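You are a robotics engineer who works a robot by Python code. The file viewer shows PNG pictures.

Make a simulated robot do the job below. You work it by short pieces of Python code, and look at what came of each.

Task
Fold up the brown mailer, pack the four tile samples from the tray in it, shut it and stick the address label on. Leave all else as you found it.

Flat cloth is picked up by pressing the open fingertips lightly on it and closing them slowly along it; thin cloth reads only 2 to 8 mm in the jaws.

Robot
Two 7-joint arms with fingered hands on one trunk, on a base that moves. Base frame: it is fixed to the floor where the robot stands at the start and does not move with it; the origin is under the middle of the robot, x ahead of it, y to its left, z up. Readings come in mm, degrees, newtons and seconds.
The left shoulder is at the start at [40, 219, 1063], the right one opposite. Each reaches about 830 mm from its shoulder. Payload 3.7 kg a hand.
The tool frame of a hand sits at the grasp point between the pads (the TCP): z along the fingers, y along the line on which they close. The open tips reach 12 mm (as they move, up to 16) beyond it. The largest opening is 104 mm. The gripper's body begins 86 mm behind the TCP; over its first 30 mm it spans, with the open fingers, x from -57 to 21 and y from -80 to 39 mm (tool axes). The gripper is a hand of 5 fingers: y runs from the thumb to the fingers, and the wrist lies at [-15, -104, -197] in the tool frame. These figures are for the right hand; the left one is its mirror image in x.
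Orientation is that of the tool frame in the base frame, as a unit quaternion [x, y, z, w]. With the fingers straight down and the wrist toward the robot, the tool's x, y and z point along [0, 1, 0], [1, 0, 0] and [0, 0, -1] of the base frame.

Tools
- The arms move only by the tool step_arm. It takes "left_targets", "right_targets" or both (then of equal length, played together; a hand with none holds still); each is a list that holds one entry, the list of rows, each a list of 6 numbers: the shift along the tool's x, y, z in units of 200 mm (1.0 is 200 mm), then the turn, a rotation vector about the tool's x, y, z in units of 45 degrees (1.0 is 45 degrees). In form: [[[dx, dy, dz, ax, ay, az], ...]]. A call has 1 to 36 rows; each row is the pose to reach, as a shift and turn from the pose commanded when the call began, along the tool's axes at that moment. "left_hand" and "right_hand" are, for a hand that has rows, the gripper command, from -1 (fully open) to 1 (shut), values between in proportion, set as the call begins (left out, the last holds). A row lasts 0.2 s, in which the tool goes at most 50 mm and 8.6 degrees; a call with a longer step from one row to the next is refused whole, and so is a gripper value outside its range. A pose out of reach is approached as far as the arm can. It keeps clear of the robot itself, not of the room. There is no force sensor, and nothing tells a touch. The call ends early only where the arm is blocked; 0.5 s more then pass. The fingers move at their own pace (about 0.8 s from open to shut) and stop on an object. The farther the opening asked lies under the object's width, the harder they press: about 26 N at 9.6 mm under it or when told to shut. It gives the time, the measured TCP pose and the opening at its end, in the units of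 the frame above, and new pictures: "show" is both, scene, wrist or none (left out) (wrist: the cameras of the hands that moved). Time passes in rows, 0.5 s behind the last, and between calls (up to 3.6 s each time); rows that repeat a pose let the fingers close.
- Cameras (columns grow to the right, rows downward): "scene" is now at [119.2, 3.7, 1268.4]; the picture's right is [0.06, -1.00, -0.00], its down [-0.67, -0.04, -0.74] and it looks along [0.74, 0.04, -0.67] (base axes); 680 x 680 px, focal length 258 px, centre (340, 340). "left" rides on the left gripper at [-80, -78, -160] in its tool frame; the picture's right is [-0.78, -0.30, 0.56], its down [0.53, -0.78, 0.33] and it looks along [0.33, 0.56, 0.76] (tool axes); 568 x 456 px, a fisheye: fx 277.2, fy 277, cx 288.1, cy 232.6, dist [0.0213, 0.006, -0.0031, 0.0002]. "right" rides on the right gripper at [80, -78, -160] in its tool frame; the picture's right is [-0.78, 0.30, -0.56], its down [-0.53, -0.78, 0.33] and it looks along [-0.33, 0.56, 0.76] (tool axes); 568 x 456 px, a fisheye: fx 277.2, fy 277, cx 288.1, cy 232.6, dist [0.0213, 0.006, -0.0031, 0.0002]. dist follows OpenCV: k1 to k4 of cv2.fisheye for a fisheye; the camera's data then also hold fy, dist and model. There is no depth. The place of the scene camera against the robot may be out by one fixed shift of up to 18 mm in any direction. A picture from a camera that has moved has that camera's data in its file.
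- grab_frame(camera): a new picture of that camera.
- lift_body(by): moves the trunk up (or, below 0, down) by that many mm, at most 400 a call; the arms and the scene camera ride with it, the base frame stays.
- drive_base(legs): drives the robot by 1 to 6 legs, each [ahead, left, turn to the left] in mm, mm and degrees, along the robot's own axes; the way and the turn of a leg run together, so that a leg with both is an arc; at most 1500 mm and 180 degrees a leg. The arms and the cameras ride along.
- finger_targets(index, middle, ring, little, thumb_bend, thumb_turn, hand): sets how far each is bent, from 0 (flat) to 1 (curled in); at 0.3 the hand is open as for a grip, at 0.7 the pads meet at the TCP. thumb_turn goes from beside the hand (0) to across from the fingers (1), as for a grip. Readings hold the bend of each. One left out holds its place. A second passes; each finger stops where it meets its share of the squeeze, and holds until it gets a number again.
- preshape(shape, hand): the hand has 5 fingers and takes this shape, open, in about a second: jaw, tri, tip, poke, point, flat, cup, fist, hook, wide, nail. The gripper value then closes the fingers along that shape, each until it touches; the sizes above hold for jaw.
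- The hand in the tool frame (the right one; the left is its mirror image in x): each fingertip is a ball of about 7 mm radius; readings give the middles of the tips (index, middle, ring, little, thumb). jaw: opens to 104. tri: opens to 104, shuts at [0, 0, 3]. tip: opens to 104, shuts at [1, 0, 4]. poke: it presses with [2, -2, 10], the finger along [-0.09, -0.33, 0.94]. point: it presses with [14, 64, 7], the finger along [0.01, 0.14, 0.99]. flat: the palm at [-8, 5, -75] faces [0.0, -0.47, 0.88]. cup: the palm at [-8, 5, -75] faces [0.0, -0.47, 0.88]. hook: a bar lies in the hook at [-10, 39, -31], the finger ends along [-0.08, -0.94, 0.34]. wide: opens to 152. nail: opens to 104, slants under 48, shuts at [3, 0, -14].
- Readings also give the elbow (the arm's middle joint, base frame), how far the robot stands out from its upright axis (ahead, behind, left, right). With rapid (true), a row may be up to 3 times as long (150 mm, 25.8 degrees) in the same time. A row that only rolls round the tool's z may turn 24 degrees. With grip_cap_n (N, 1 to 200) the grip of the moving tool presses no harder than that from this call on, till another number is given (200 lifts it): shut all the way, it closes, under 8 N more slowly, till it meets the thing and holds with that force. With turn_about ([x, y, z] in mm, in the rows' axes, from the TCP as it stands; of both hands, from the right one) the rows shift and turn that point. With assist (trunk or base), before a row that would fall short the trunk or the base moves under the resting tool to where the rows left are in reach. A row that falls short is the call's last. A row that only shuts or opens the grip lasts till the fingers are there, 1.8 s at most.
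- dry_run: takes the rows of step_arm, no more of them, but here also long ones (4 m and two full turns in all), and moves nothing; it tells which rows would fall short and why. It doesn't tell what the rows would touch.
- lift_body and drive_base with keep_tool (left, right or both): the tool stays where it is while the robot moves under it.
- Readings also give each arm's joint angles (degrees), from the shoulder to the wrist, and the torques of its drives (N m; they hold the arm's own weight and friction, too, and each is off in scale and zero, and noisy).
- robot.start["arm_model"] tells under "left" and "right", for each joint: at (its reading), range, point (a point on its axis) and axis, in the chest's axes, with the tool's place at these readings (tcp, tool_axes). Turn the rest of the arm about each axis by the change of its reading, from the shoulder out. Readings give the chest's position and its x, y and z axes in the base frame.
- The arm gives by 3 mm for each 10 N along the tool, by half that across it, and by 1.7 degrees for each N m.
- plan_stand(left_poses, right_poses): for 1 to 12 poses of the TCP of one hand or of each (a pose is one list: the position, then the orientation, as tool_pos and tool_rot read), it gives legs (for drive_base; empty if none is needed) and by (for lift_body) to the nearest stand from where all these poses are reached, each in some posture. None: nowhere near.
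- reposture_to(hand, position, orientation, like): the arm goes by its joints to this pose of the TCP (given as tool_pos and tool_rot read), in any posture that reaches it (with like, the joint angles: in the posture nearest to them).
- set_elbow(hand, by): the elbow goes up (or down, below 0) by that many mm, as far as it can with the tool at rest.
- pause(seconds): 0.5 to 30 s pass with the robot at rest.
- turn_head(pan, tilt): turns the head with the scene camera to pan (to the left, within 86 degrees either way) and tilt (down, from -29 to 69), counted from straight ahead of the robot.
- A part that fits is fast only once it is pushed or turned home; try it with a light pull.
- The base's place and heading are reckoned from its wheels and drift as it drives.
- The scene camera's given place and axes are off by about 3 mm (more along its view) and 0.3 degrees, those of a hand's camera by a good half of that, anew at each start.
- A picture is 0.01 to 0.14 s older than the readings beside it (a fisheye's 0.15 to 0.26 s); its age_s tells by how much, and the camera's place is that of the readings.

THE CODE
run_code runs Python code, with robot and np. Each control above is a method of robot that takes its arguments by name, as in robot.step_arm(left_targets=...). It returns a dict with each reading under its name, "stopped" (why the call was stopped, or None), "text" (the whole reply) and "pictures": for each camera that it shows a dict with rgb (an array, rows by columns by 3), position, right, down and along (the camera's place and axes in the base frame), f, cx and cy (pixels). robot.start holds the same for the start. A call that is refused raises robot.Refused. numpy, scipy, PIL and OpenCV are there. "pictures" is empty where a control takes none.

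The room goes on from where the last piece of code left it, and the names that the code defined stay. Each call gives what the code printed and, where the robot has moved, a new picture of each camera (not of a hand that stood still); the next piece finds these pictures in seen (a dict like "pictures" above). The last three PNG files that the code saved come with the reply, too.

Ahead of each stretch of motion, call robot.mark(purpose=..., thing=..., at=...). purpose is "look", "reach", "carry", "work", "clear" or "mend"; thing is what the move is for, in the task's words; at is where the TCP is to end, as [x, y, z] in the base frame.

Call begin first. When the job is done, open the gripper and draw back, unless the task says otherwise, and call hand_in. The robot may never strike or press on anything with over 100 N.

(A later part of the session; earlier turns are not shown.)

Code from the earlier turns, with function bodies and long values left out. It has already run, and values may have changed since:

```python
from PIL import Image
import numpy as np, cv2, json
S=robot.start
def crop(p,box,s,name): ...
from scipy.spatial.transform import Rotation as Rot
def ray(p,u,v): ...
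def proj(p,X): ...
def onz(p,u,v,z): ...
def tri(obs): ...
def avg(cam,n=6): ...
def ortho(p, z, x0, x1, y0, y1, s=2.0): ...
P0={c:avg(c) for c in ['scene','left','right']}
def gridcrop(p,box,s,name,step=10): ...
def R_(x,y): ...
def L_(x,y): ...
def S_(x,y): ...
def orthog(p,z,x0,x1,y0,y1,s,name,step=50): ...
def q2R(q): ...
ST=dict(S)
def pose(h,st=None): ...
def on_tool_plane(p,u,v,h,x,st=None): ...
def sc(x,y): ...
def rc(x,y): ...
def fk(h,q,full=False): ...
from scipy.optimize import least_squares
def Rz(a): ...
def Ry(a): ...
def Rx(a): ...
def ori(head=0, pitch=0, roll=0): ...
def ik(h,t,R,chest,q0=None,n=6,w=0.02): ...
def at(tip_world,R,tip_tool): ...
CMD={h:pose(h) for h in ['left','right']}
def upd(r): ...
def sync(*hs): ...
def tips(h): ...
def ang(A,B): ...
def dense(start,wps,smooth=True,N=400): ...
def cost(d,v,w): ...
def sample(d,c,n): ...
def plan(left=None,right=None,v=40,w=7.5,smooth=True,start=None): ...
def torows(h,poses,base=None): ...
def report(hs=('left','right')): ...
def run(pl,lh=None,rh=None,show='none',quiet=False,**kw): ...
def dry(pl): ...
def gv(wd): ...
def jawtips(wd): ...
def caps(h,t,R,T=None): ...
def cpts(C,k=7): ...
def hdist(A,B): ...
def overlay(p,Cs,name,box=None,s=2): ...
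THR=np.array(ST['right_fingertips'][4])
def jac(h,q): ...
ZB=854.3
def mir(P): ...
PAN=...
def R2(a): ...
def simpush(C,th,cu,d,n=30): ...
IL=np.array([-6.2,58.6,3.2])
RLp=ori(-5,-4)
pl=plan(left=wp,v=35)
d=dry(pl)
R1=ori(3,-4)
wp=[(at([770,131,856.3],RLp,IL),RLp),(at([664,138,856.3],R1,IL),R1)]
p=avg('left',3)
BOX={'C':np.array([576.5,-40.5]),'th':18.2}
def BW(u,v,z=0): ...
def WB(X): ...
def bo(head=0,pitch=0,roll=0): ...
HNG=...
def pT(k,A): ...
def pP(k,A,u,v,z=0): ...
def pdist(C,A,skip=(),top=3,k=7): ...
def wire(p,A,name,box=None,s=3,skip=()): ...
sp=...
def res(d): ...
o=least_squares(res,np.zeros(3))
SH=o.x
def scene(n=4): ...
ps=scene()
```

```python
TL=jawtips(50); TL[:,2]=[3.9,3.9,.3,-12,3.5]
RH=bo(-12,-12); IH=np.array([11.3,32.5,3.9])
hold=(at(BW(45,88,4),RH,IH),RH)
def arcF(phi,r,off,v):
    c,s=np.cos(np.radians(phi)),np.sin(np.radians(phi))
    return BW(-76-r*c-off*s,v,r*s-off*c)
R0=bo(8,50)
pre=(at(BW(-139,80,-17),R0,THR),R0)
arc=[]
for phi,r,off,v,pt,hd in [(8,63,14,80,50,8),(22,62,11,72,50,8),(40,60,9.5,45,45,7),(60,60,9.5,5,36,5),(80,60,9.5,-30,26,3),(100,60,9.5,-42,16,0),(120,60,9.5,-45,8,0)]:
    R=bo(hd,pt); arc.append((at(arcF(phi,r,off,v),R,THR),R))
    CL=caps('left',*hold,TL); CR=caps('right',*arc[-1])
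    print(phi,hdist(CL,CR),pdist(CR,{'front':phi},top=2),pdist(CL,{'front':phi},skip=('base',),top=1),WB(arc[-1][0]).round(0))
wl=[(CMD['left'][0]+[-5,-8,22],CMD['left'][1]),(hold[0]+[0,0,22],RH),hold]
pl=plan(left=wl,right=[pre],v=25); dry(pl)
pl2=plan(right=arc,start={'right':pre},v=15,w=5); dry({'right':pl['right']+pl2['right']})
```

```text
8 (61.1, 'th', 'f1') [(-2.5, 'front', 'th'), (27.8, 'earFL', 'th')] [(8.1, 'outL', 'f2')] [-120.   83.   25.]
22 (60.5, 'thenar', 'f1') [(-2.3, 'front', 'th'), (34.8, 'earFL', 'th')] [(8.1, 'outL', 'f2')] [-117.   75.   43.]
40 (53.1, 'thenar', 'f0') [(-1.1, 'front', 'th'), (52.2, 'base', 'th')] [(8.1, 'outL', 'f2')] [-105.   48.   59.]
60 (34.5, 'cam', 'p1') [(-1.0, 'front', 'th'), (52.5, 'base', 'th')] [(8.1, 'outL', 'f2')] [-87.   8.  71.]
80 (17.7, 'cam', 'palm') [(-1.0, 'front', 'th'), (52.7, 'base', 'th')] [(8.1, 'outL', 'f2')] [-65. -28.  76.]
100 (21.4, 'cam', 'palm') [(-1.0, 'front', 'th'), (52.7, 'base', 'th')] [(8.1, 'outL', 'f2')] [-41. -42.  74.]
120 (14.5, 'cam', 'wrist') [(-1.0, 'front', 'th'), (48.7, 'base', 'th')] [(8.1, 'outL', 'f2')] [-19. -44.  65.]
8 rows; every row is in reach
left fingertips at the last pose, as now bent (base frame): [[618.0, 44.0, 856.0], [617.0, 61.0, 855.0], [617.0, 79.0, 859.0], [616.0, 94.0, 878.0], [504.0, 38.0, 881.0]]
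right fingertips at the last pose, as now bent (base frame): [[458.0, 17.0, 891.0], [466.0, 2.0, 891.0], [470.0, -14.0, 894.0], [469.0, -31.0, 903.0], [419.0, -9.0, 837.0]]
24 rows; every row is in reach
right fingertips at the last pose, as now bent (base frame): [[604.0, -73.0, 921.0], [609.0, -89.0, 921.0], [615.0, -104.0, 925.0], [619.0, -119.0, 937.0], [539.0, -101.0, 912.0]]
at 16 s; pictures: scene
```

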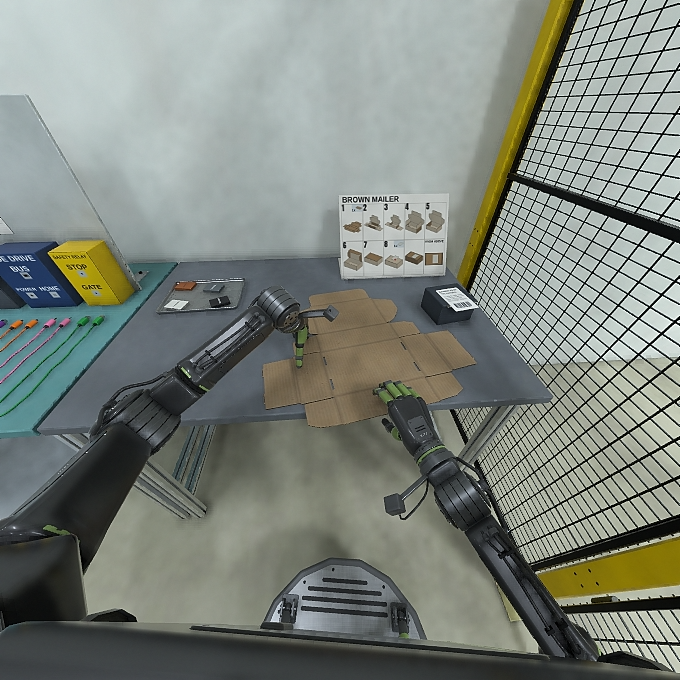

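```python
_caps=caps
def caps(h,t,R,T=None,elbow=None):
    C=_caps(h,t,R,T); sx=np.array([1 if h=='right' else -1,1,1.]); f=lambda a:t+R@(np.array(a,float)*sx)
    for x in (5,-15,-38): C.append(('back',f([x,22,-80]),f([-15+(x+15)*.6,-28,-122]),16))
    if elbow is not None: C.append(('fore',f([-15,-104,-197]),np.array(elbow,float),45))
    return C
RH=bo(-5,-18); hold=(at(BW(42,95,4),RH,IH),RH)
chest=np.array(ST['chest position']); q,e,mg,elL,wr=ik('left',*hold,chest,ST['left_joint angles'],n=1); print(q.round(),elL.round())
arc=[]
for phi,r,off,v,pt,hd in [(8,63,14,80,50,8),(22,62,11,70,50,8),(40,60,9.5,35,46,7),(60,60,9.5,-15,38,5),(80,60,9.5,-50,28,3),(100,60,9.5,-60,18,0),(120,60,9.5,-60,10,0)]:
    R=bo(hd,pt); arc.append((at(arcF(phi,r,off,v),R,THR),R))
    CL=caps('left',*hold,TL,elL); CR=caps('right',*arc[-1])
    print(phi,hdist(CL,CR),pdist(CL,{'front':phi},skip=('base','outL'),top=1))
wl=[(CMD['left'][0]+[-5,-8,22],CMD['left'][1]),(hold[0]+[0,0,22],RH)]
pl=plan(left=wl,right=[pre],v=25)
pl={'left':pl['left']+plan(left=[hold],v=7,start={'left':wl[-1]})['left'],'right':pl['right']}
pl['right']+= [pl['right'][-1]]*(len(pl['left'])-len(pl['right']))
robot.mark(purpose='reach',thing='brown mailer, front wall',at=pre[0].tolist())
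r=run(pl,lh=gv(50)); print(WB(tips('left')).round(1),WB(tips('right')).round(1))
```

```text
[ 85.  16. -93.  74.  68. -79.  74.] [ 349.  288. 1120.]
8 (61.0, 'th', 'f1') [(20.2, 'back', 'f2')]
22 (63.4, 'th', 'f0') [(20.2, 'back', 'f2')]
40 (62.1, 'thenar', 'f0') [(20.2, 'back', 'f2')]
60 (54.5, 'cam', 'p0') [(20.2, 'back', 'f2')]
80 (46.4, 'cam', 'palm') [(20.2, 'back', 'f2')]
100 (36.3, 'cam', 'back') [(20.2, 'back', 'f2')]
120 (34.0, 'cam', 'back') [(17.4, 'front', 'th')]
left tcp [559.2  46.9 875.2] err [-1.2  1.8  3.1] 0.3 deg w 50.0 q [65, 12, -58, 76, 41, -98, 62] elb [ 329.  268. 1023.]
   tips tool [[-6.0, 32.1, 3.8], [11.5, 32.2, 3.8], [27.4, 32.9, 0.0], [42.1, 34.8, -12.2], [1.8, -33.3, 3.2]] tq [13.33, 0.73, 5.23, 1.89, -0.28, -0.4, -0.09]
right tcp [438.1   1.1 867.8] err [ 0.4 -0.5  0.7] 0.3 deg w 54.8 q [-7, 12, -33, 123, -19, -26, 24] elb [  17. -273.  832.]
   tips tool [[6.4, 35.2, 3.8], [-11.6, 35.7, 3.9], [-27.5, 35.8, 0.3], [-42.1, 37.7, -12.5], [-0.5, -36.0, 3.4]] tq [4.1, -1.21, 1.56, 9.39, -0.12, 1.81, 0.05]
[[ 39.7  79.9   7.5]
 [ 41.2  97.4   7.4]
 [ 44.4 113.1  10.8]
 [ 51.2 127.3  21.8]
 [-21.6  93.   28. ]] [[ -94.    92.5   38. ]
 [ -91.2   74.8   38.3]
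 [ -91.7   58.6   40.7]
 [ -98.2   43.    50.4]
 [-138.8   79.5  -16.2]]
at 18 s; pictures: scene, right, left
```

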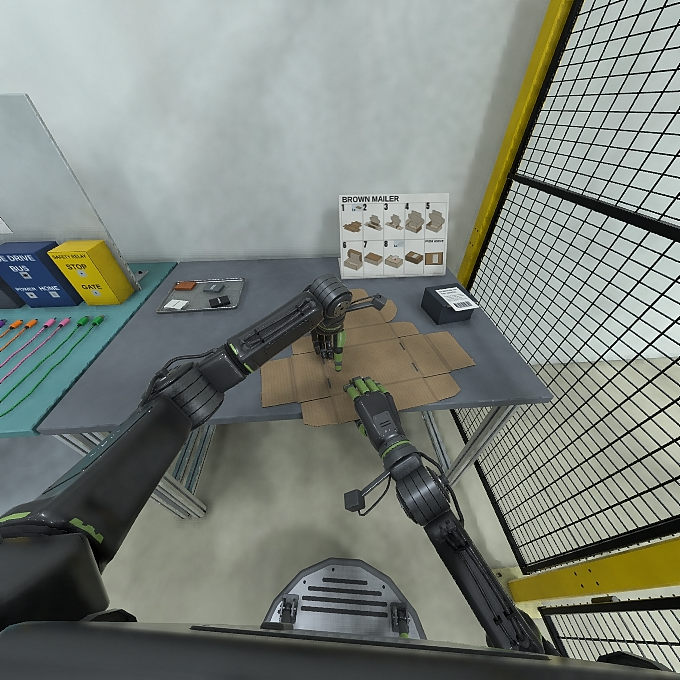

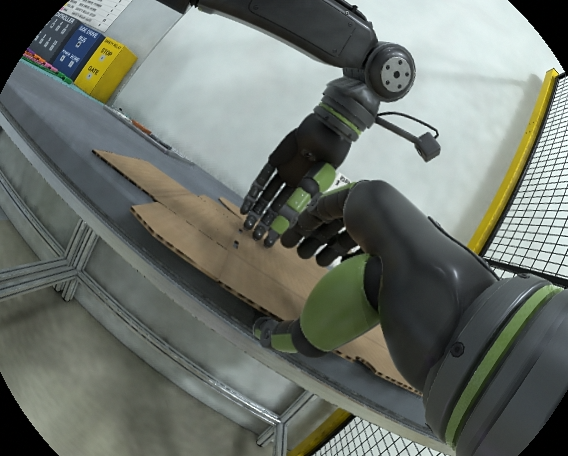

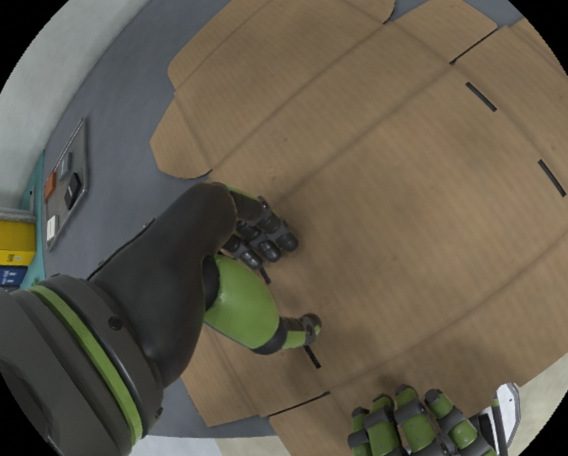

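```python
def fitbox(obs,free=(),A=None,pose_free=True):
    A=dict(A or {}); x0=([*BOX['C'],BOX['th']] if pose_free else [])+[A.get(k,0) for k in free]
    def setx(x):
        i=0
        if pose_free: BOX['C']=np.array(x[:2]); BOX['th']=float(x[2]); i=3
        for k,a in zip(free,x[i:]): A[k]=float(a)
    def res(x):
        setx(x); return np.concatenate([proj(p,pP(k,A,*uv))-np.array(px) for p,px,k,uv in obs])
    o=least_squares(res,x0); setx(o.x); print('C',BOX['C'].round(1),'th %.1f'%BOX['th'],{k:round(v,1) for k,v in A.items()},'res',o.fun.round(1)); return A
p=avg('left',3)
A=fitbox([(p,(481,96.5),'base',(40,-113.5)),(p,(552,178),'base',(-40,-113.5)),(p,(319,366),'base',(-55,113.5)),(p,(329,393),'base',(-77,115)),(p,(451,64),'base',(77,-115))])
wire(p,{},'a.png',s=2)
```

```text
C [575.3 -36.3] th 16.7 {} res [ 1.2 -1.1  1.5 -0.3 -1.9  2.2  0.5 -1.4 -1.3  0.2]
at 18 s; pictures: a.png
```

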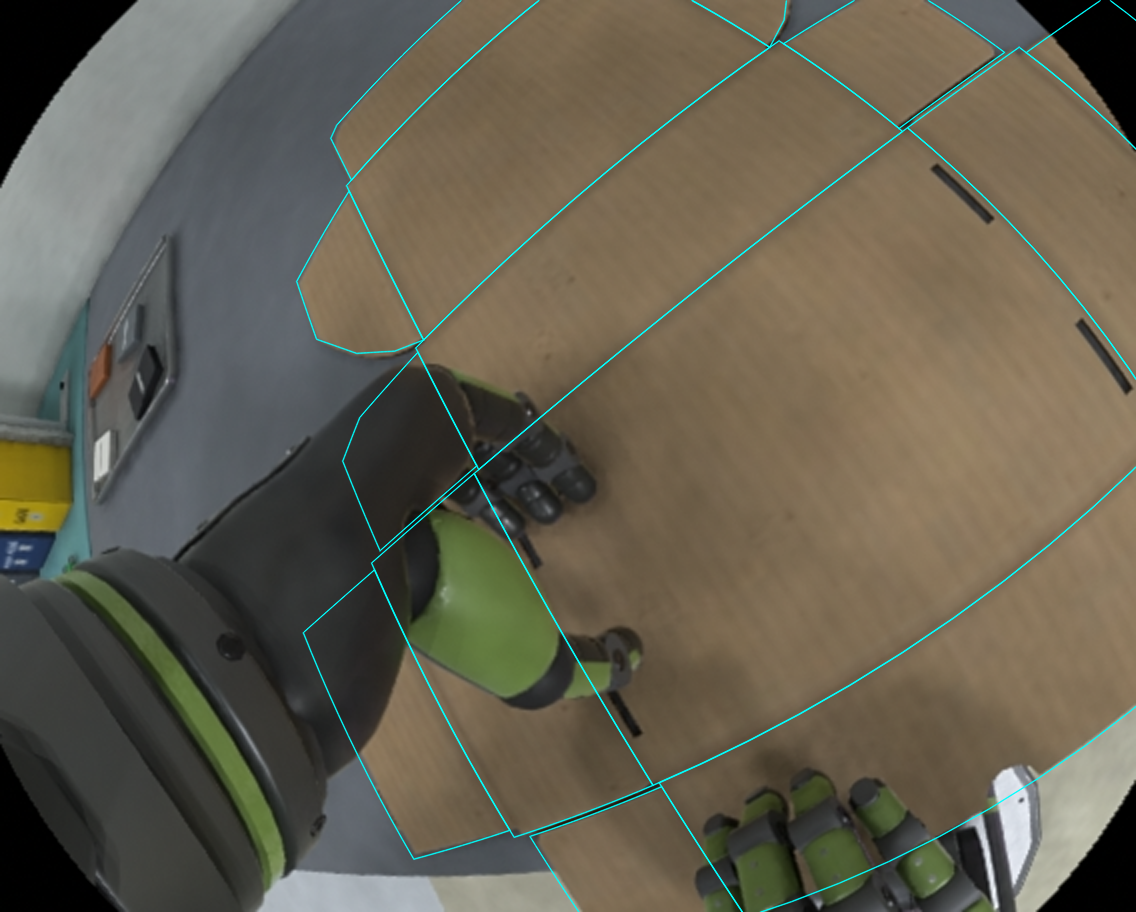

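```python
arc=[]
for phi,r,off,v,pt,hd in [(8,63,14,78,50,8),(22,62,11,68,50,8),(40,60,9.5,40,46,7),(60,60,9.5,-12,38,5),(80,60,9.5,-50,28,3),(100,60,9.5,-62,18,0),(120,60,9.5,-62,10,0)]:
    R=bo(hd,pt); arc.append((at(arcF(phi,r,off,v),R,THR),R))
pl=plan(right=arc[:3],v=12,w=5); pl['left']=[(CMD['left'][0]+[0,0,-1.5],CMD['left'][1])]*len(pl['right'])
robot.mark(purpose='work',thing='brown mailer, front wall',at=arc[-1][0].tolist())
r=run(pl)
```

```text
right tcp [460.3 -26.7 914.6] err [-1.3 -1.4  0.8] 0.5 deg w 55.9 q [2, 15, -32, 129, -9, -42, 22] elb [  71. -294.  837.]
   tips tool [[6.4, 35.2, 3.8], [-11.6, 35.7, 3.9], [-27.5, 35.8, 0.3], [-42.1, 37.7, -12.5], [0.5, -37.1, 3.0]] tq [6.99, -0.08, 3.76, 9.23, -0.51, 2.28, -0.08]
left tcp [562.5  45.3 879.6] err [2.1 0.2 9. ] 1.5 deg w 50.7 q [65, 12, -58, 76, 40, -97, 62] elb [ 329.  265. 1023.]
   tips tool [[-6.6, 32.7, 3.9], [11.5, 32.2, 3.8], [27.4, 32.9, 0.0], [42.1, 34.8, -12.2], [1.8, -33.3, 3.2]] tq [6.84, 1.73, 1.73, -0.9, 0.54, -1.64, -0.34]
at 20 s; pictures: scene, right, left
```

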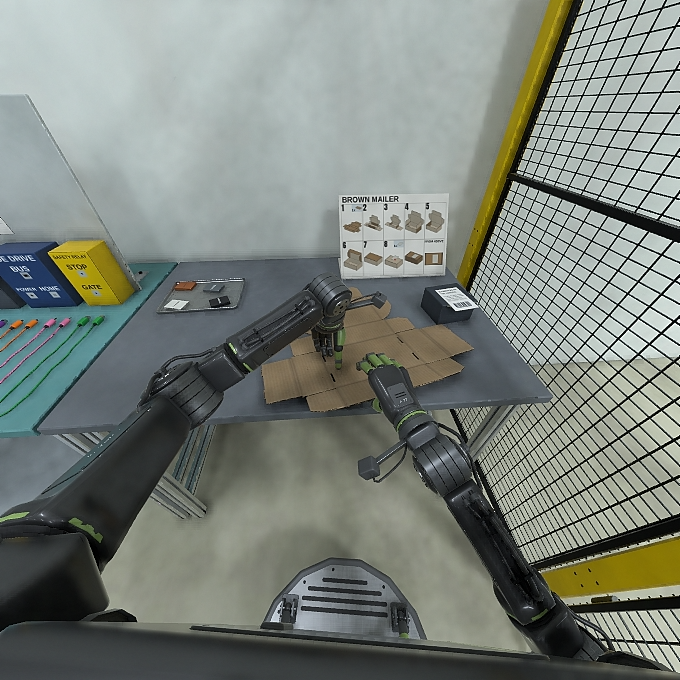

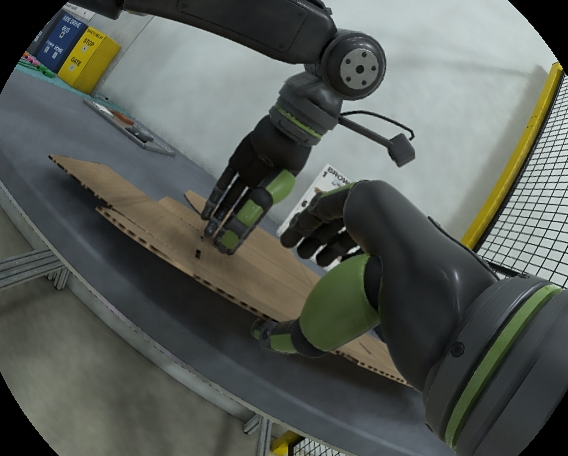

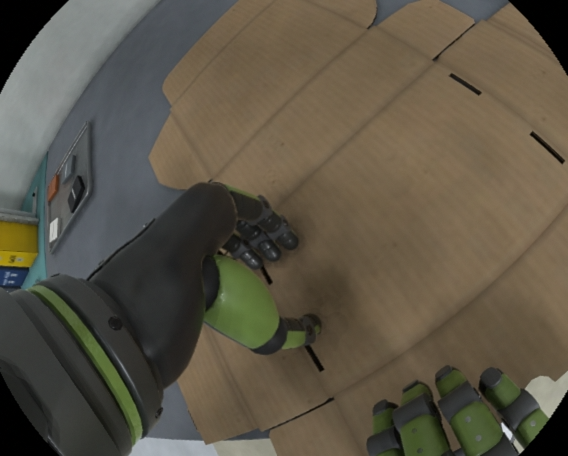

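```python
pL=avg('left',3); pR=avg('right',3); pS=scene()
gridcrop(pS,(240,270,500,450),4,'a.png'); gridcrop(pR,(30,130,430,410),3,'b.png')
```

```text
at 20 s; pictures: a.png, b.png
```

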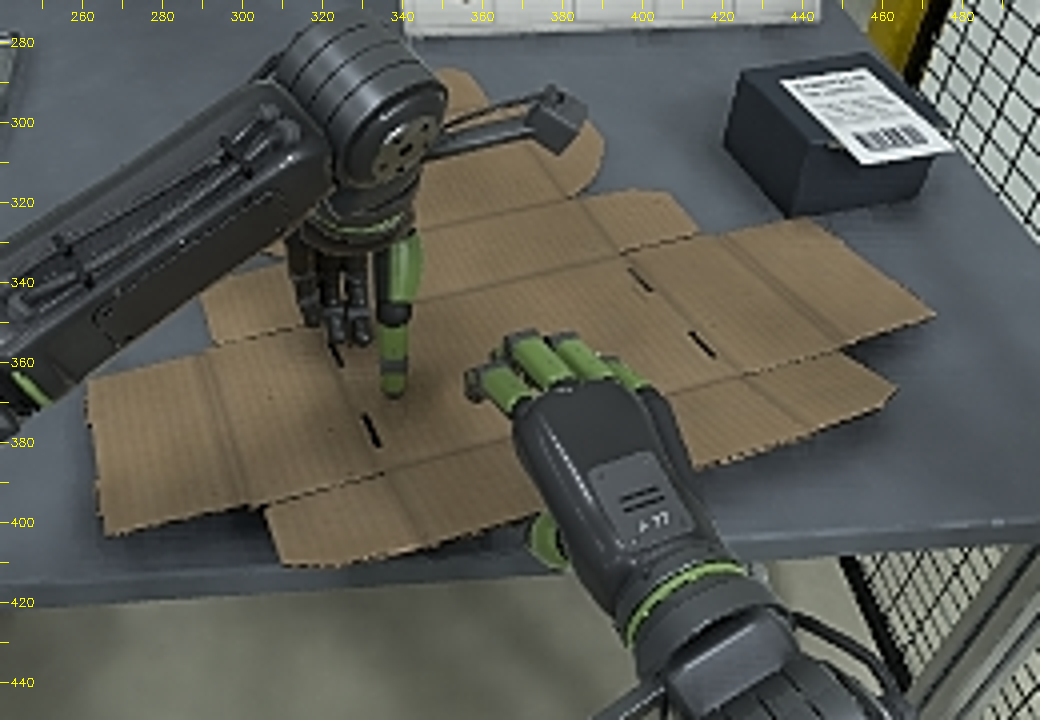

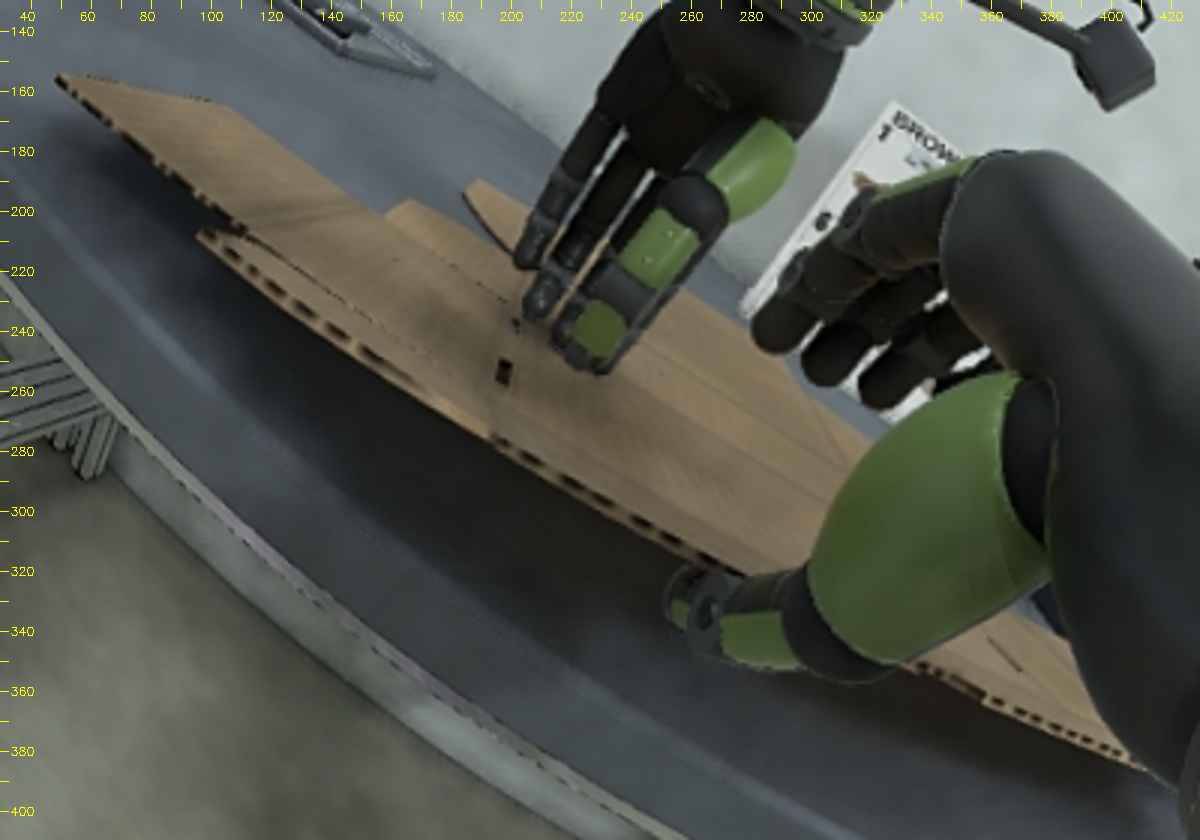

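```python
def pT(k,A):
    if k=='base':
        T=np.eye(4); T[:3,:3]=Rz(BOX['th']); T[:3,3]=BW(0,0)
        M=np.eye(4); M[:3,:3]=Ry(A.get('tilt',0))@Rx(A.get('roll',0)); p=np.array([76,0,0.]); M[:3,3]=p-M[:3,:3]@p+[0,0,A.get('dz',0)]
        return T@M
    par,p,a=HNG[k]; p=np.r_[p,0.]; M=np.eye(4); M[:3,:3]=Rot.from_rotvec(np.r_[a,0.]*np.radians(A.get(k,0))).as_matrix(); M[:3,3]=p-M[:3,:3]@p
    return pT(par,A)@M
def cp(box,s): return lambda x,y:(box[0]+x/s-.5,box[1]+y/s-.5)
s_=cp((240,270),4); r_=cp((30,130),3)
obs=[(pS,s_(640,280),'base',(40,-113.5)),(pS,s_(703,344),'base',(-40,-113.5)),(pS,s_(372,430),'base',(-40,113.5)),(pS,s_(936,314),'inR',(-72,-274)),(pS,s_(105,534),'inL',(-72,274)),(pS,s_(86,381),'inL',(72,274)),
(pS,s_(898,388),'earFR',(-132,-188)),(pS,s_(282,563),'earFL',(-132,188)),(pS,s_(697,231),'earBR',(78,-188)),(pS,s_(668,194),'earBR',(134,-188)),
(pR,r_(505,371),'base',(-40,113.5)),(pR,r_(60,73),'inL',(-72,274)),(pR,r_(232,106),'inL',(72,274)),(pR,r_(203,227),'earFL',(-132,188)),(pR,r_(478,179),'wingL',(271,174)),(pR,r_(410,199),'earBL',(134,188)),(pR,r_(497,434),'front',(-149,115)),
(pL,(465,84),'base',(40,-113.5)),(pL,(547,148),'base',(-40,-113.5)),(pL,(322,371),'base',(-55,113.5)),(pL,(333,399),'base',(-77,115)),(pL,(434,59),'base',(77,-115)),(pL,(149,158),'wingL',(271,174)),(pL,(370,27),'lid',(151,-109))]
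A=fitbox(obs,('tilt','roll','dz','front','back','lid','outL','outR','earFL','earFR'))
print(WB(tips('left')).round(1),WB(tips('right')).round(1))
for k,uv in [('front',(-149,40)),('base',(-76,0)),('base',(76,100)),('base',(76,-100)),('back',(151,0)),('lid',(299,0))]: print(k,WB(pP(k,A,*uv)).round(1))
```

```text
C [585.8 -39.2] th 21.6 {'tilt': 8.4, 'roll': 0.1, 'dz': -0.4, 'front': 11.0, 'back': 8.2, 'lid': -1.2, 'outL': 0.9, 'outR': 1.8, 'earFL': -0.4, 'earFR': 2.3} res [ 0.1  1.  -0.6  0.9 -0.5  0.4  0.9  0.2 -0.2  0.9  0.1 -0.3 -0.8 -0.
 -0.3  0.4  1.5  1.6 -0.3  0.3 -1.3 -1.  -0.7 -0.4  0.4  0.  -0.4 -0.4
  0.4  1.3  1.1 -0.5 -0.1 -0.   1.1 -1.4  1.9 -1.7 -0.9  0.3  2.1 -1.5
 -1.3  1.9 -0.3 -1.1 -1.9  1.2]
[[ 38.4  76.   12.3]
 [ 40.6  94.   12.3]
 [ 44.7 109.5  15.5]
 [ 52.1 123.4  26.4]
 [-22.7  93.8  31.8]] [[ -85.3   65.3   83.2]
 [ -84.2   47.3   83.5]
 [ -86.1   31.3   86.1]
 [ -93.5   16.5   96.3]
 [-135.4   57.4   31.3]]
front [-143.2   40.    46. ]
base [-74.4   0.   21.8]
base [ 76.  100.   -0.2]
base [  76.  -100.    -0.6]
back [151.   -0.   -0.6]
lid [299.   -0.   -4.4]
at 20 s; pictures: none, as the robot has not moved
```

```python
RH=bo(-87,0); hold=(BW(-6,42,11-5),RH)
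up=(BW(-6,42,52),RH)
wl=[(CMD['left'][0]+[0,0,30],CMD['left'][1]),(BW(5,65,60),bo(-45,-8)),up]
pl=plan(left=wl,v=25)
mid=plan(left=[hold],v=10,start={'left':up})['left']
tR=(at(arcF(38,61,9.5,55),CMD['right'][1],THR),CMD['right'][1])
n1=len(pl['left'])
pl={'left':pl['left']+mid,'right':[CMD['right']]*n1+[(CMD['right'][0]+(tR[0]-CMD['right'][0])*(i+1)/len(mid),tR[1]) for i in range(len(mid))]}
print(min(hdist(caps('left',*a,jawtips(104)),caps('right',*b)) for a,b in zip(pl['left'],pl['right'])))
d=dry(pl)
robot.mark(purpose='mend',thing='brown mailer, hold its floor down',at=hold[0].tolist())
if 'every row' in d['text']: r=run(pl,lh=-1)
pL=avg('left',3); wire(pL,{'front':38},'a.png',s=2); print(WB(tips('left')).round(1),WB(tips('right')).round(1))
```

```text
(33.3, 'th', 'f0')
20 rows; every row is in reach
left fingertips at the last pose, as now bent (base frame): [[571.0, -34.0, 859.0], [587.0, -25.0, 859.0], [602.0, -19.0, 863.0], [617.0, -15.0, 875.0], [551.0, 30.0, 860.0]]
right fingertips at the last pose, as now bent (base frame): [[488.0, -11.0, 935.0], [495.0, -27.0, 935.0], [499.0, -42.0, 938.0], [498.0, -59.0, 948.0], [443.0, -36.0, 884.0]]
left tcp [563.3  -1.6 869. ] err [-1.4  0.8  8.7] 1.1 deg w 94.6 q [62, 17, -58, 74, 70, -67, -21] elb [ 320.  296. 1010.]
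   tips tool [[-5.7, 59.1, 3.1], [10.1, 59.3, 3.0], [28.4, 59.9, 0.3], [43.0, 56.9, -20.0], [0.5, -61.0, 0.8]] tq [8.62, 1.71, 2.37, -0.7, -0.58, -0.56, -0.2]
right tcp [465.8 -26.5 910. ] err [ 0.6 -0.1 -2.6] 0.2 deg w 58.0 q [3, 15, -31, 128, -9, -42, 22] elb [  74. -294.  835.]
   tips tool [[6.4, 35.2, 3.8], [-11.6, 35.7, 3.9], [-27.5, 35.8, 0.3], [-42.1, 37.7, -12.5], [-0.5, -39.2, 2.9]] tq [7.78, -1.42, 2.48, 11.29, -0.46, 2.81, 0.1]
[[ -9.6 -16.1  12.7]
 [  6.2 -15.5  12.9]
 [ 24.5 -15.1  15.7]
 [ 38.8 -11.   36. ]
 [ -9.7 104.2  12.7]] [[ -79.9   63.3   78.4]
 [ -78.9   45.3   78.7]
 [ -80.9   29.4   81.3]
 [ -88.3   14.5   91.5]
 [-131.9   54.7   25.4]]
at 25 s; pictures: scene, right, left, a.png
```

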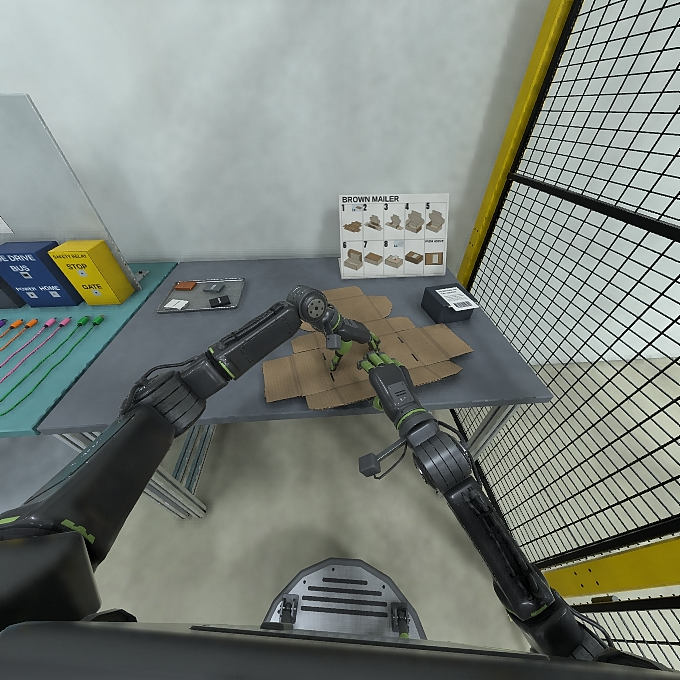

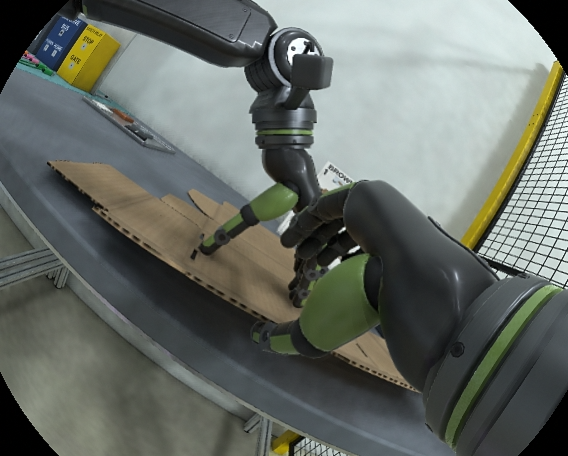

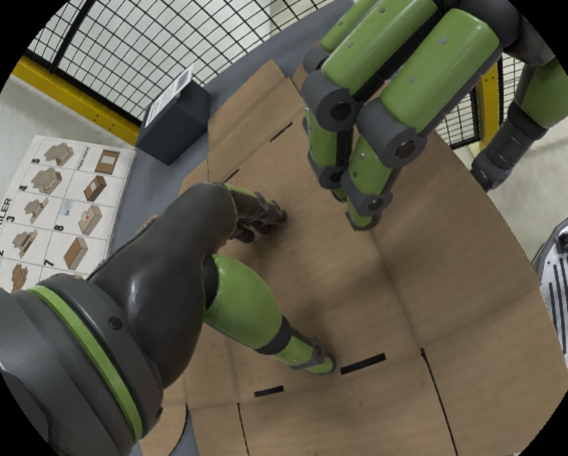

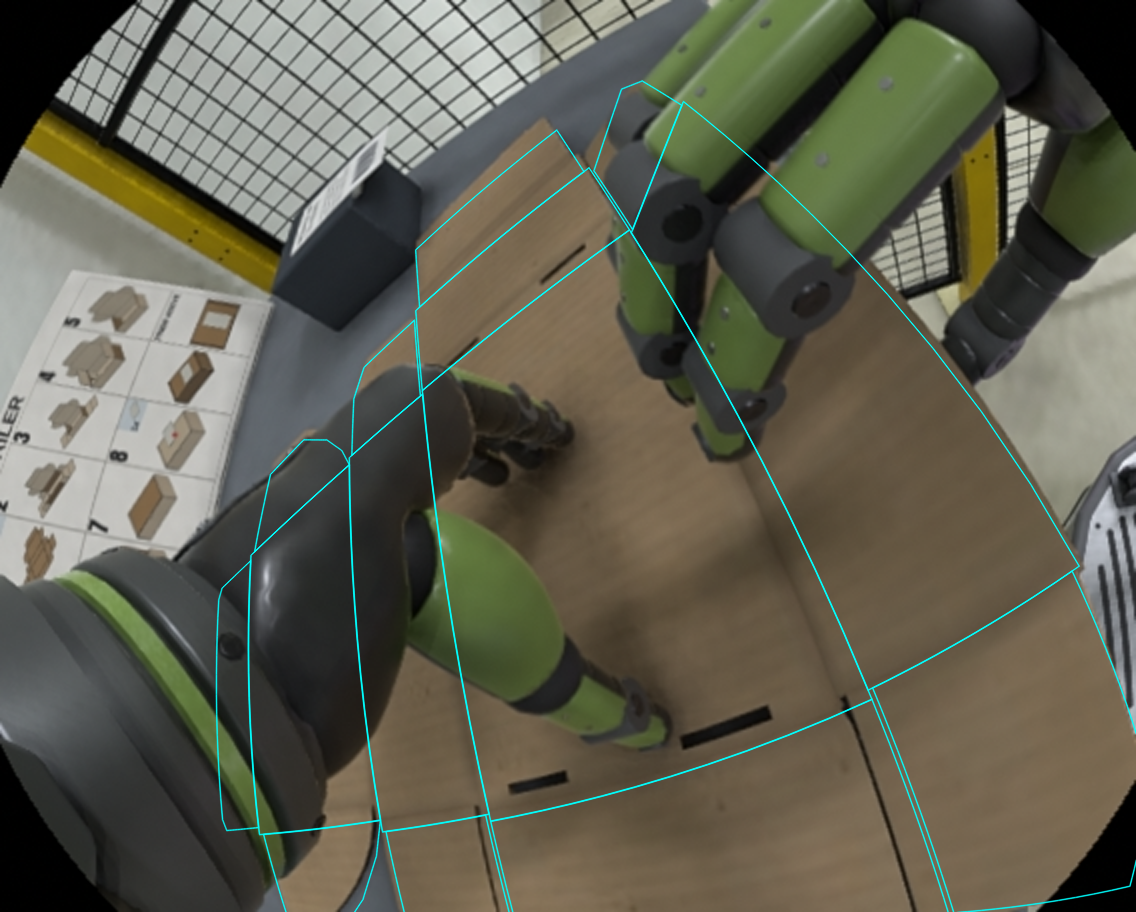

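```python
pR=avg('right',3); pS=scene()
gridcrop(pS,(240,270,500,450),4,'a.png'); gridcrop(pR,(30,130,430,410),3,'b.png')
```

```text
at 28 s; pictures: a.png, b.png
```

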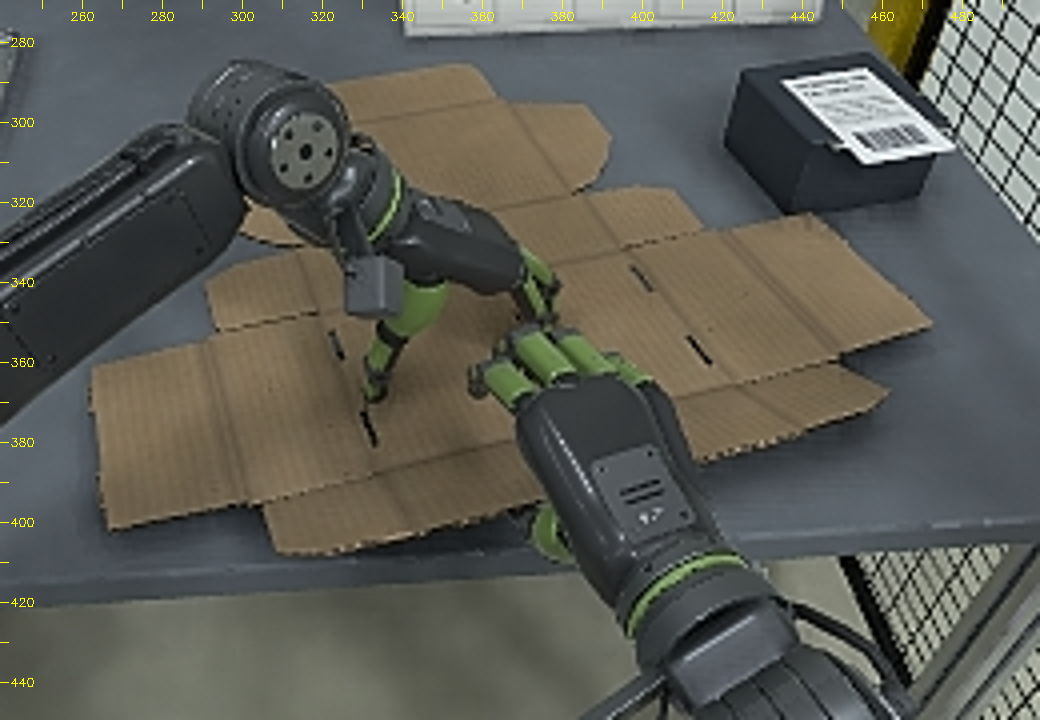

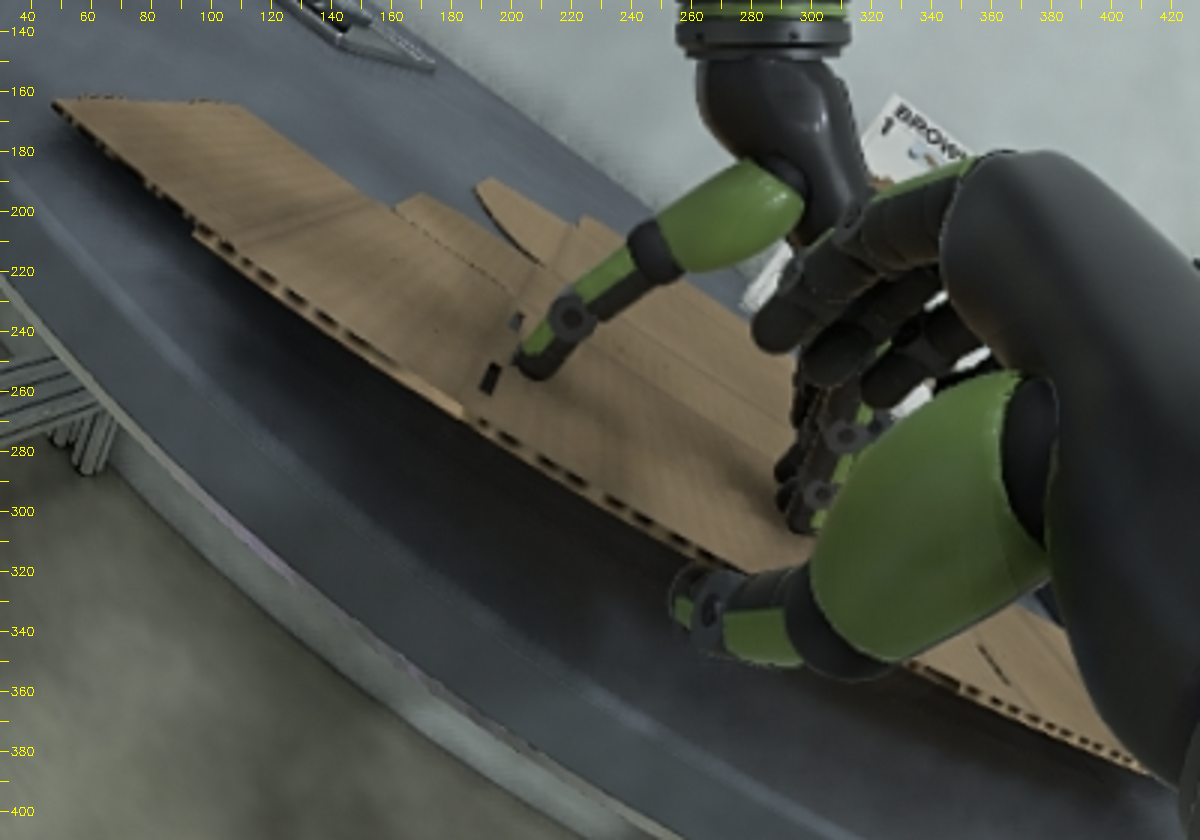

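```python
obs=[(pS,s_(641,278),'base',(40,-113.5)),(pS,s_(699,350),'base',(-40,-113.5)),(pS,s_(369,428),'base',(-40,113.5)),(pS,s_(336,345),'base',(40,113.5)),(pS,s_(932,324),'inR',(-72,-274)),(pS,s_(108,529),'inL',(-72,274)),(pS,s_(91,368),'inL',(72,274)),
(pS,s_(889,392),'earFR',(-132,-188)),(pS,s_(276,549),'earFL',(-132,188)),(pS,s_(703,230),'earBR',(78,-188)),(pS,s_(674,191),'earBR',(134,-188)),(pS,s_(588,106),'wingR',(271,-174)),
(pR,r_(490,378),'base',(-40,113.5)),(pR,r_(516,321),'base',(40,113.5)),(pR,r_(54,99),'inL',(-72,274)),(pR,r_(240,105),'inL',(72,274)),(pR,r_(492,177),'wingL',(271,174)),(pR,r_(423,193),'earBL',(134,188)),(pR,r_(468,407),'front',(-149,115)),
(pL,(281,132),'base',(40-80,-113.5)),(pL,(363,363.5),'base',(-40,113.5)),(pL,(269,391),'base',(40,113.5)),(pL,(423,350),'base',(-77,115)),(pL,(239,404),'base',(77,115)),(pL,(539,290),'front',(-149,115))]
A=fitbox(obs,('tilt','front','back','outL','outR'),{})
print(WB(tips('left')).round(1),WB(tips('right')).round(1),WB(pP('front',A,-149,55)).round(1))
```

```text
C [589.8 -39. ] th 20.0 {'tilt': 3.9, 'front': 24.0, 'back': 4.6, 'outL': 1.1, 'outR': 3.1} res [ 0.6  1.6  0.2  1.4  0.   1.1  0.5  1.1  2.3  0.8 -0.5  1.1 -0.1 -0.7
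  0.3  0.8 -0.5  0.5  1.5  1.5  0.1  0.4 -0.1 -0.3 -0.7  1.8  0.2  1.6
 -0.2  0.3  1.9  0.3  1.4  0.7  0.6  1.2  5.2  2.3  1.3  0.9  0.6  6.3
 -1.3  5.  -1.3  0.7 -2.7 -0.2  1.6 -1.8]
[[-13.  -15.2  12.7]
 [  2.7 -14.1  12.9]
 [ 21.  -13.2  15.7]
 [ 35.2  -8.7  36. ]
 [-16.4 105.   12.7]] [[ -85.5   62.3   78.4]
 [ -84.    44.3   78.7]
 [ -85.5   28.3   81.3]
 [ -92.5   13.2   91.5]
 [-137.2   52.2   25.4]] [-140.2   55.    44.4]
at 28 s; pictures: none, as the robot has not moved
```

```python
arc=[]
for phi,r,off,v,pt,hd in [(34,62,8,52,46,4),(48,60,8,25,43,4),(64,60,8,-20,37,3),(80,60,8,-55,28,2),(95,60,8,-64,20,0),(112,60,8,-64,12,0)]:
    R=bo(hd,pt); arc.append((at(arcF(phi,r,off,v),R,THR),R))
    print(phi,hdist(caps('left',*CMD['left'],jawtips(104)),caps('right',*arc[-1])),pdist(caps('left',*pose('left')),{'front':phi},skip=('base','outL'),top=1))
Ld=(CMD['left'][0]+[0,0,-9],CMD['left'][1])
a=plan(left=[Ld],right=[arc[0]],v=3)
b=plan(right=arc[1:4],v=12,w=5,start={'right':arc[0]})
pl={'left':a['left']+[Ld]*len(b['right']),'right':a['right']+b['right']}
robot.mark(purpose='work',thing='brown mailer, front wall',at=arc[-1][0].tolist())
r=run(pl); print(WB(tips('left')).round(1),WB(tips('right')).round(1))
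```

```text
34 (44.9, 'palm', 'f2') [(46.5, 'back', 'f3')]
48 (30.5, 'palm', 'f1') [(46.5, 'back', 'f3')]
64 (25.0, 'palm', 'f0') [(46.5, 'back', 'f3')]
80 (41.4, 'p0', 'f0') [(46.5, 'back', 'f3')]
95 (43.7, 'p0', 'f0') [(37.8, 'front', 'thenar')]
112 (37.6, 'p1', 'f0') [(16.6, 'front', 'thenar')]
left tcp [564.7  -1.4 861.5] err [-0.   1.  10.2] 1.4 deg w 91.0 q [62, 17, -58, 74, 70, -66, -22] elb [ 315.  295. 1007.]
   tips tool [[-5.7, 59.1, 3.1], [11.1, 59.2, 2.7], [28.4, 59.9, 0.3], [43.0, 56.9, -20.0], [-0.5, -56.8, 0.9]] tq [7.77, 1.71, 1.44, -1.15, -0.45, -1.02, -0.11]
right tcp [ 545.9 -111.1  933.3] err [-1.9  0.1  1.4] 0.5 deg w 54.0 q [28, 27, -27, 118, 22, -63, 20] elb [ 192. -357.  903.]
   tips tool [[6.4, 35.2, 3.8], [-11.6, 35.7, 3.9], [-27.5, 35.8, 0.3], [-42.1, 37.7, -12.5], [0.4, -34.9, 1.8]] tq [11.33, 2.52, 5.32, 5.51, -0.71, 2.27, -0.11]
[[-11.7 -15.5   5.4]
 [  5.  -14.3   5.9]
 [ 22.3 -13.6   8.5]
 [ 36.4  -9.   28.9]
 [-15.6 100.5   5. ]] [[-33.4 -45.3  92.4]
 [-32.3 -63.2  92.6]
 [-33.4 -79.2  95.8]
 [-37.4 -93.9 108. ]
 [-95.8 -53.3  60.8]]
at 32 s; pictures: scene, right, left
```

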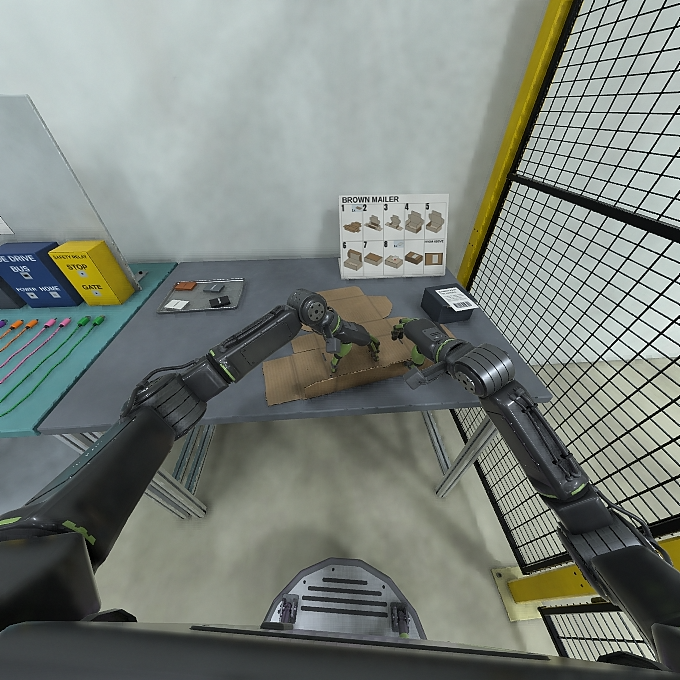

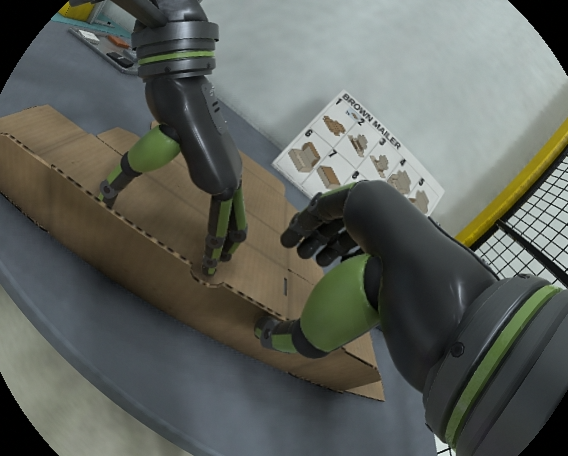

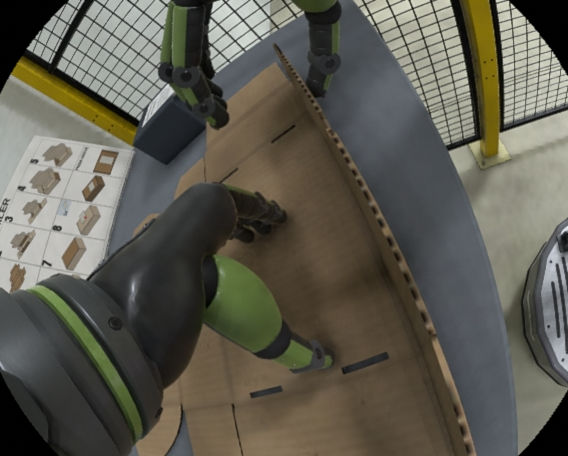

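```python
def aF(phi,r,off,v,pt,hd):
    R=bo(hd,pt); return (at(arcF(phi,r,off,v),R,THR),R)
robot.mark(purpose='work',thing='brown mailer, front wall',at=aF(118,60,8,-62,10,0)[0].tolist())
r=run(plan(right=[aF(98,60,8,-62,19,0),aF(118,60,8,-62,10,0)],v=10,w=5)); print(WB(tips('right')).round(1))
pL1=avg('left',2)
r=run(plan(right=[aF(98,58,9,-62,8,0),aF(80,54,12,-62,4,0)],v=12,w=5)); print(WB(tips('right')).round(1))
pL=avg('left',2); pS=scene()
Image.fromarray(np.hstack([pL1['rgb'],pL['rgb']])).save('a.png'); gridcrop(pS,(240,270,500,450),4,'b.png')
```

```text
right tcp [ 591.6 -104.7  923.5] err [-0.4 -1.1  2.9] 0.6 deg w 55.2 q [46, 20, -32, 98, 29, -79, 17] elb [ 266. -317.  947.]
   tips tool [[6.4, 35.2, 3.8], [-11.6, 35.7, 3.9], [-27.5, 35.8, 0.3], [-42.1, 37.7, -12.5], [-1.4, -36.2, 2.9]] tq [13.04, 1.0, 4.42, 5.17, -0.45, 2.1, -0.03]
[[  14.5  -56.1   71.8]
 [  15.   -74.1   71.9]
 [  14.3  -90.    75.5]
 [  13.8 -104.5   88.5]
 [ -55.9  -63.6   59.8]]
right tcp [ 553.1 -120.3  911.7] err [ 0.1 -2.4  0.4] 0.2 deg w 55.1 q [44, 23, -31, 103, 32, -87, 19] elb [ 257. -329.  941.]
   tips tool [[6.4, 35.2, 3.8], [-11.6, 35.7, 3.9], [-27.5, 35.8, 0.3], [-42.1, 37.7, -12.5], [0.4, -35.3, 3.1]] tq [12.43, 1.1, 4.99, 5.33, -0.16, 1.42, -0.15]
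[[ -26.9  -57.5   56.2]
 [ -26.4  -75.5   56.1]
 [ -26.6  -91.3   59.8]
 [ -25.7 -105.9   72.7]
 [ -97.3  -63.4   51.7]]
at 36 s; pictures: scene, right, a.png, b.png
```

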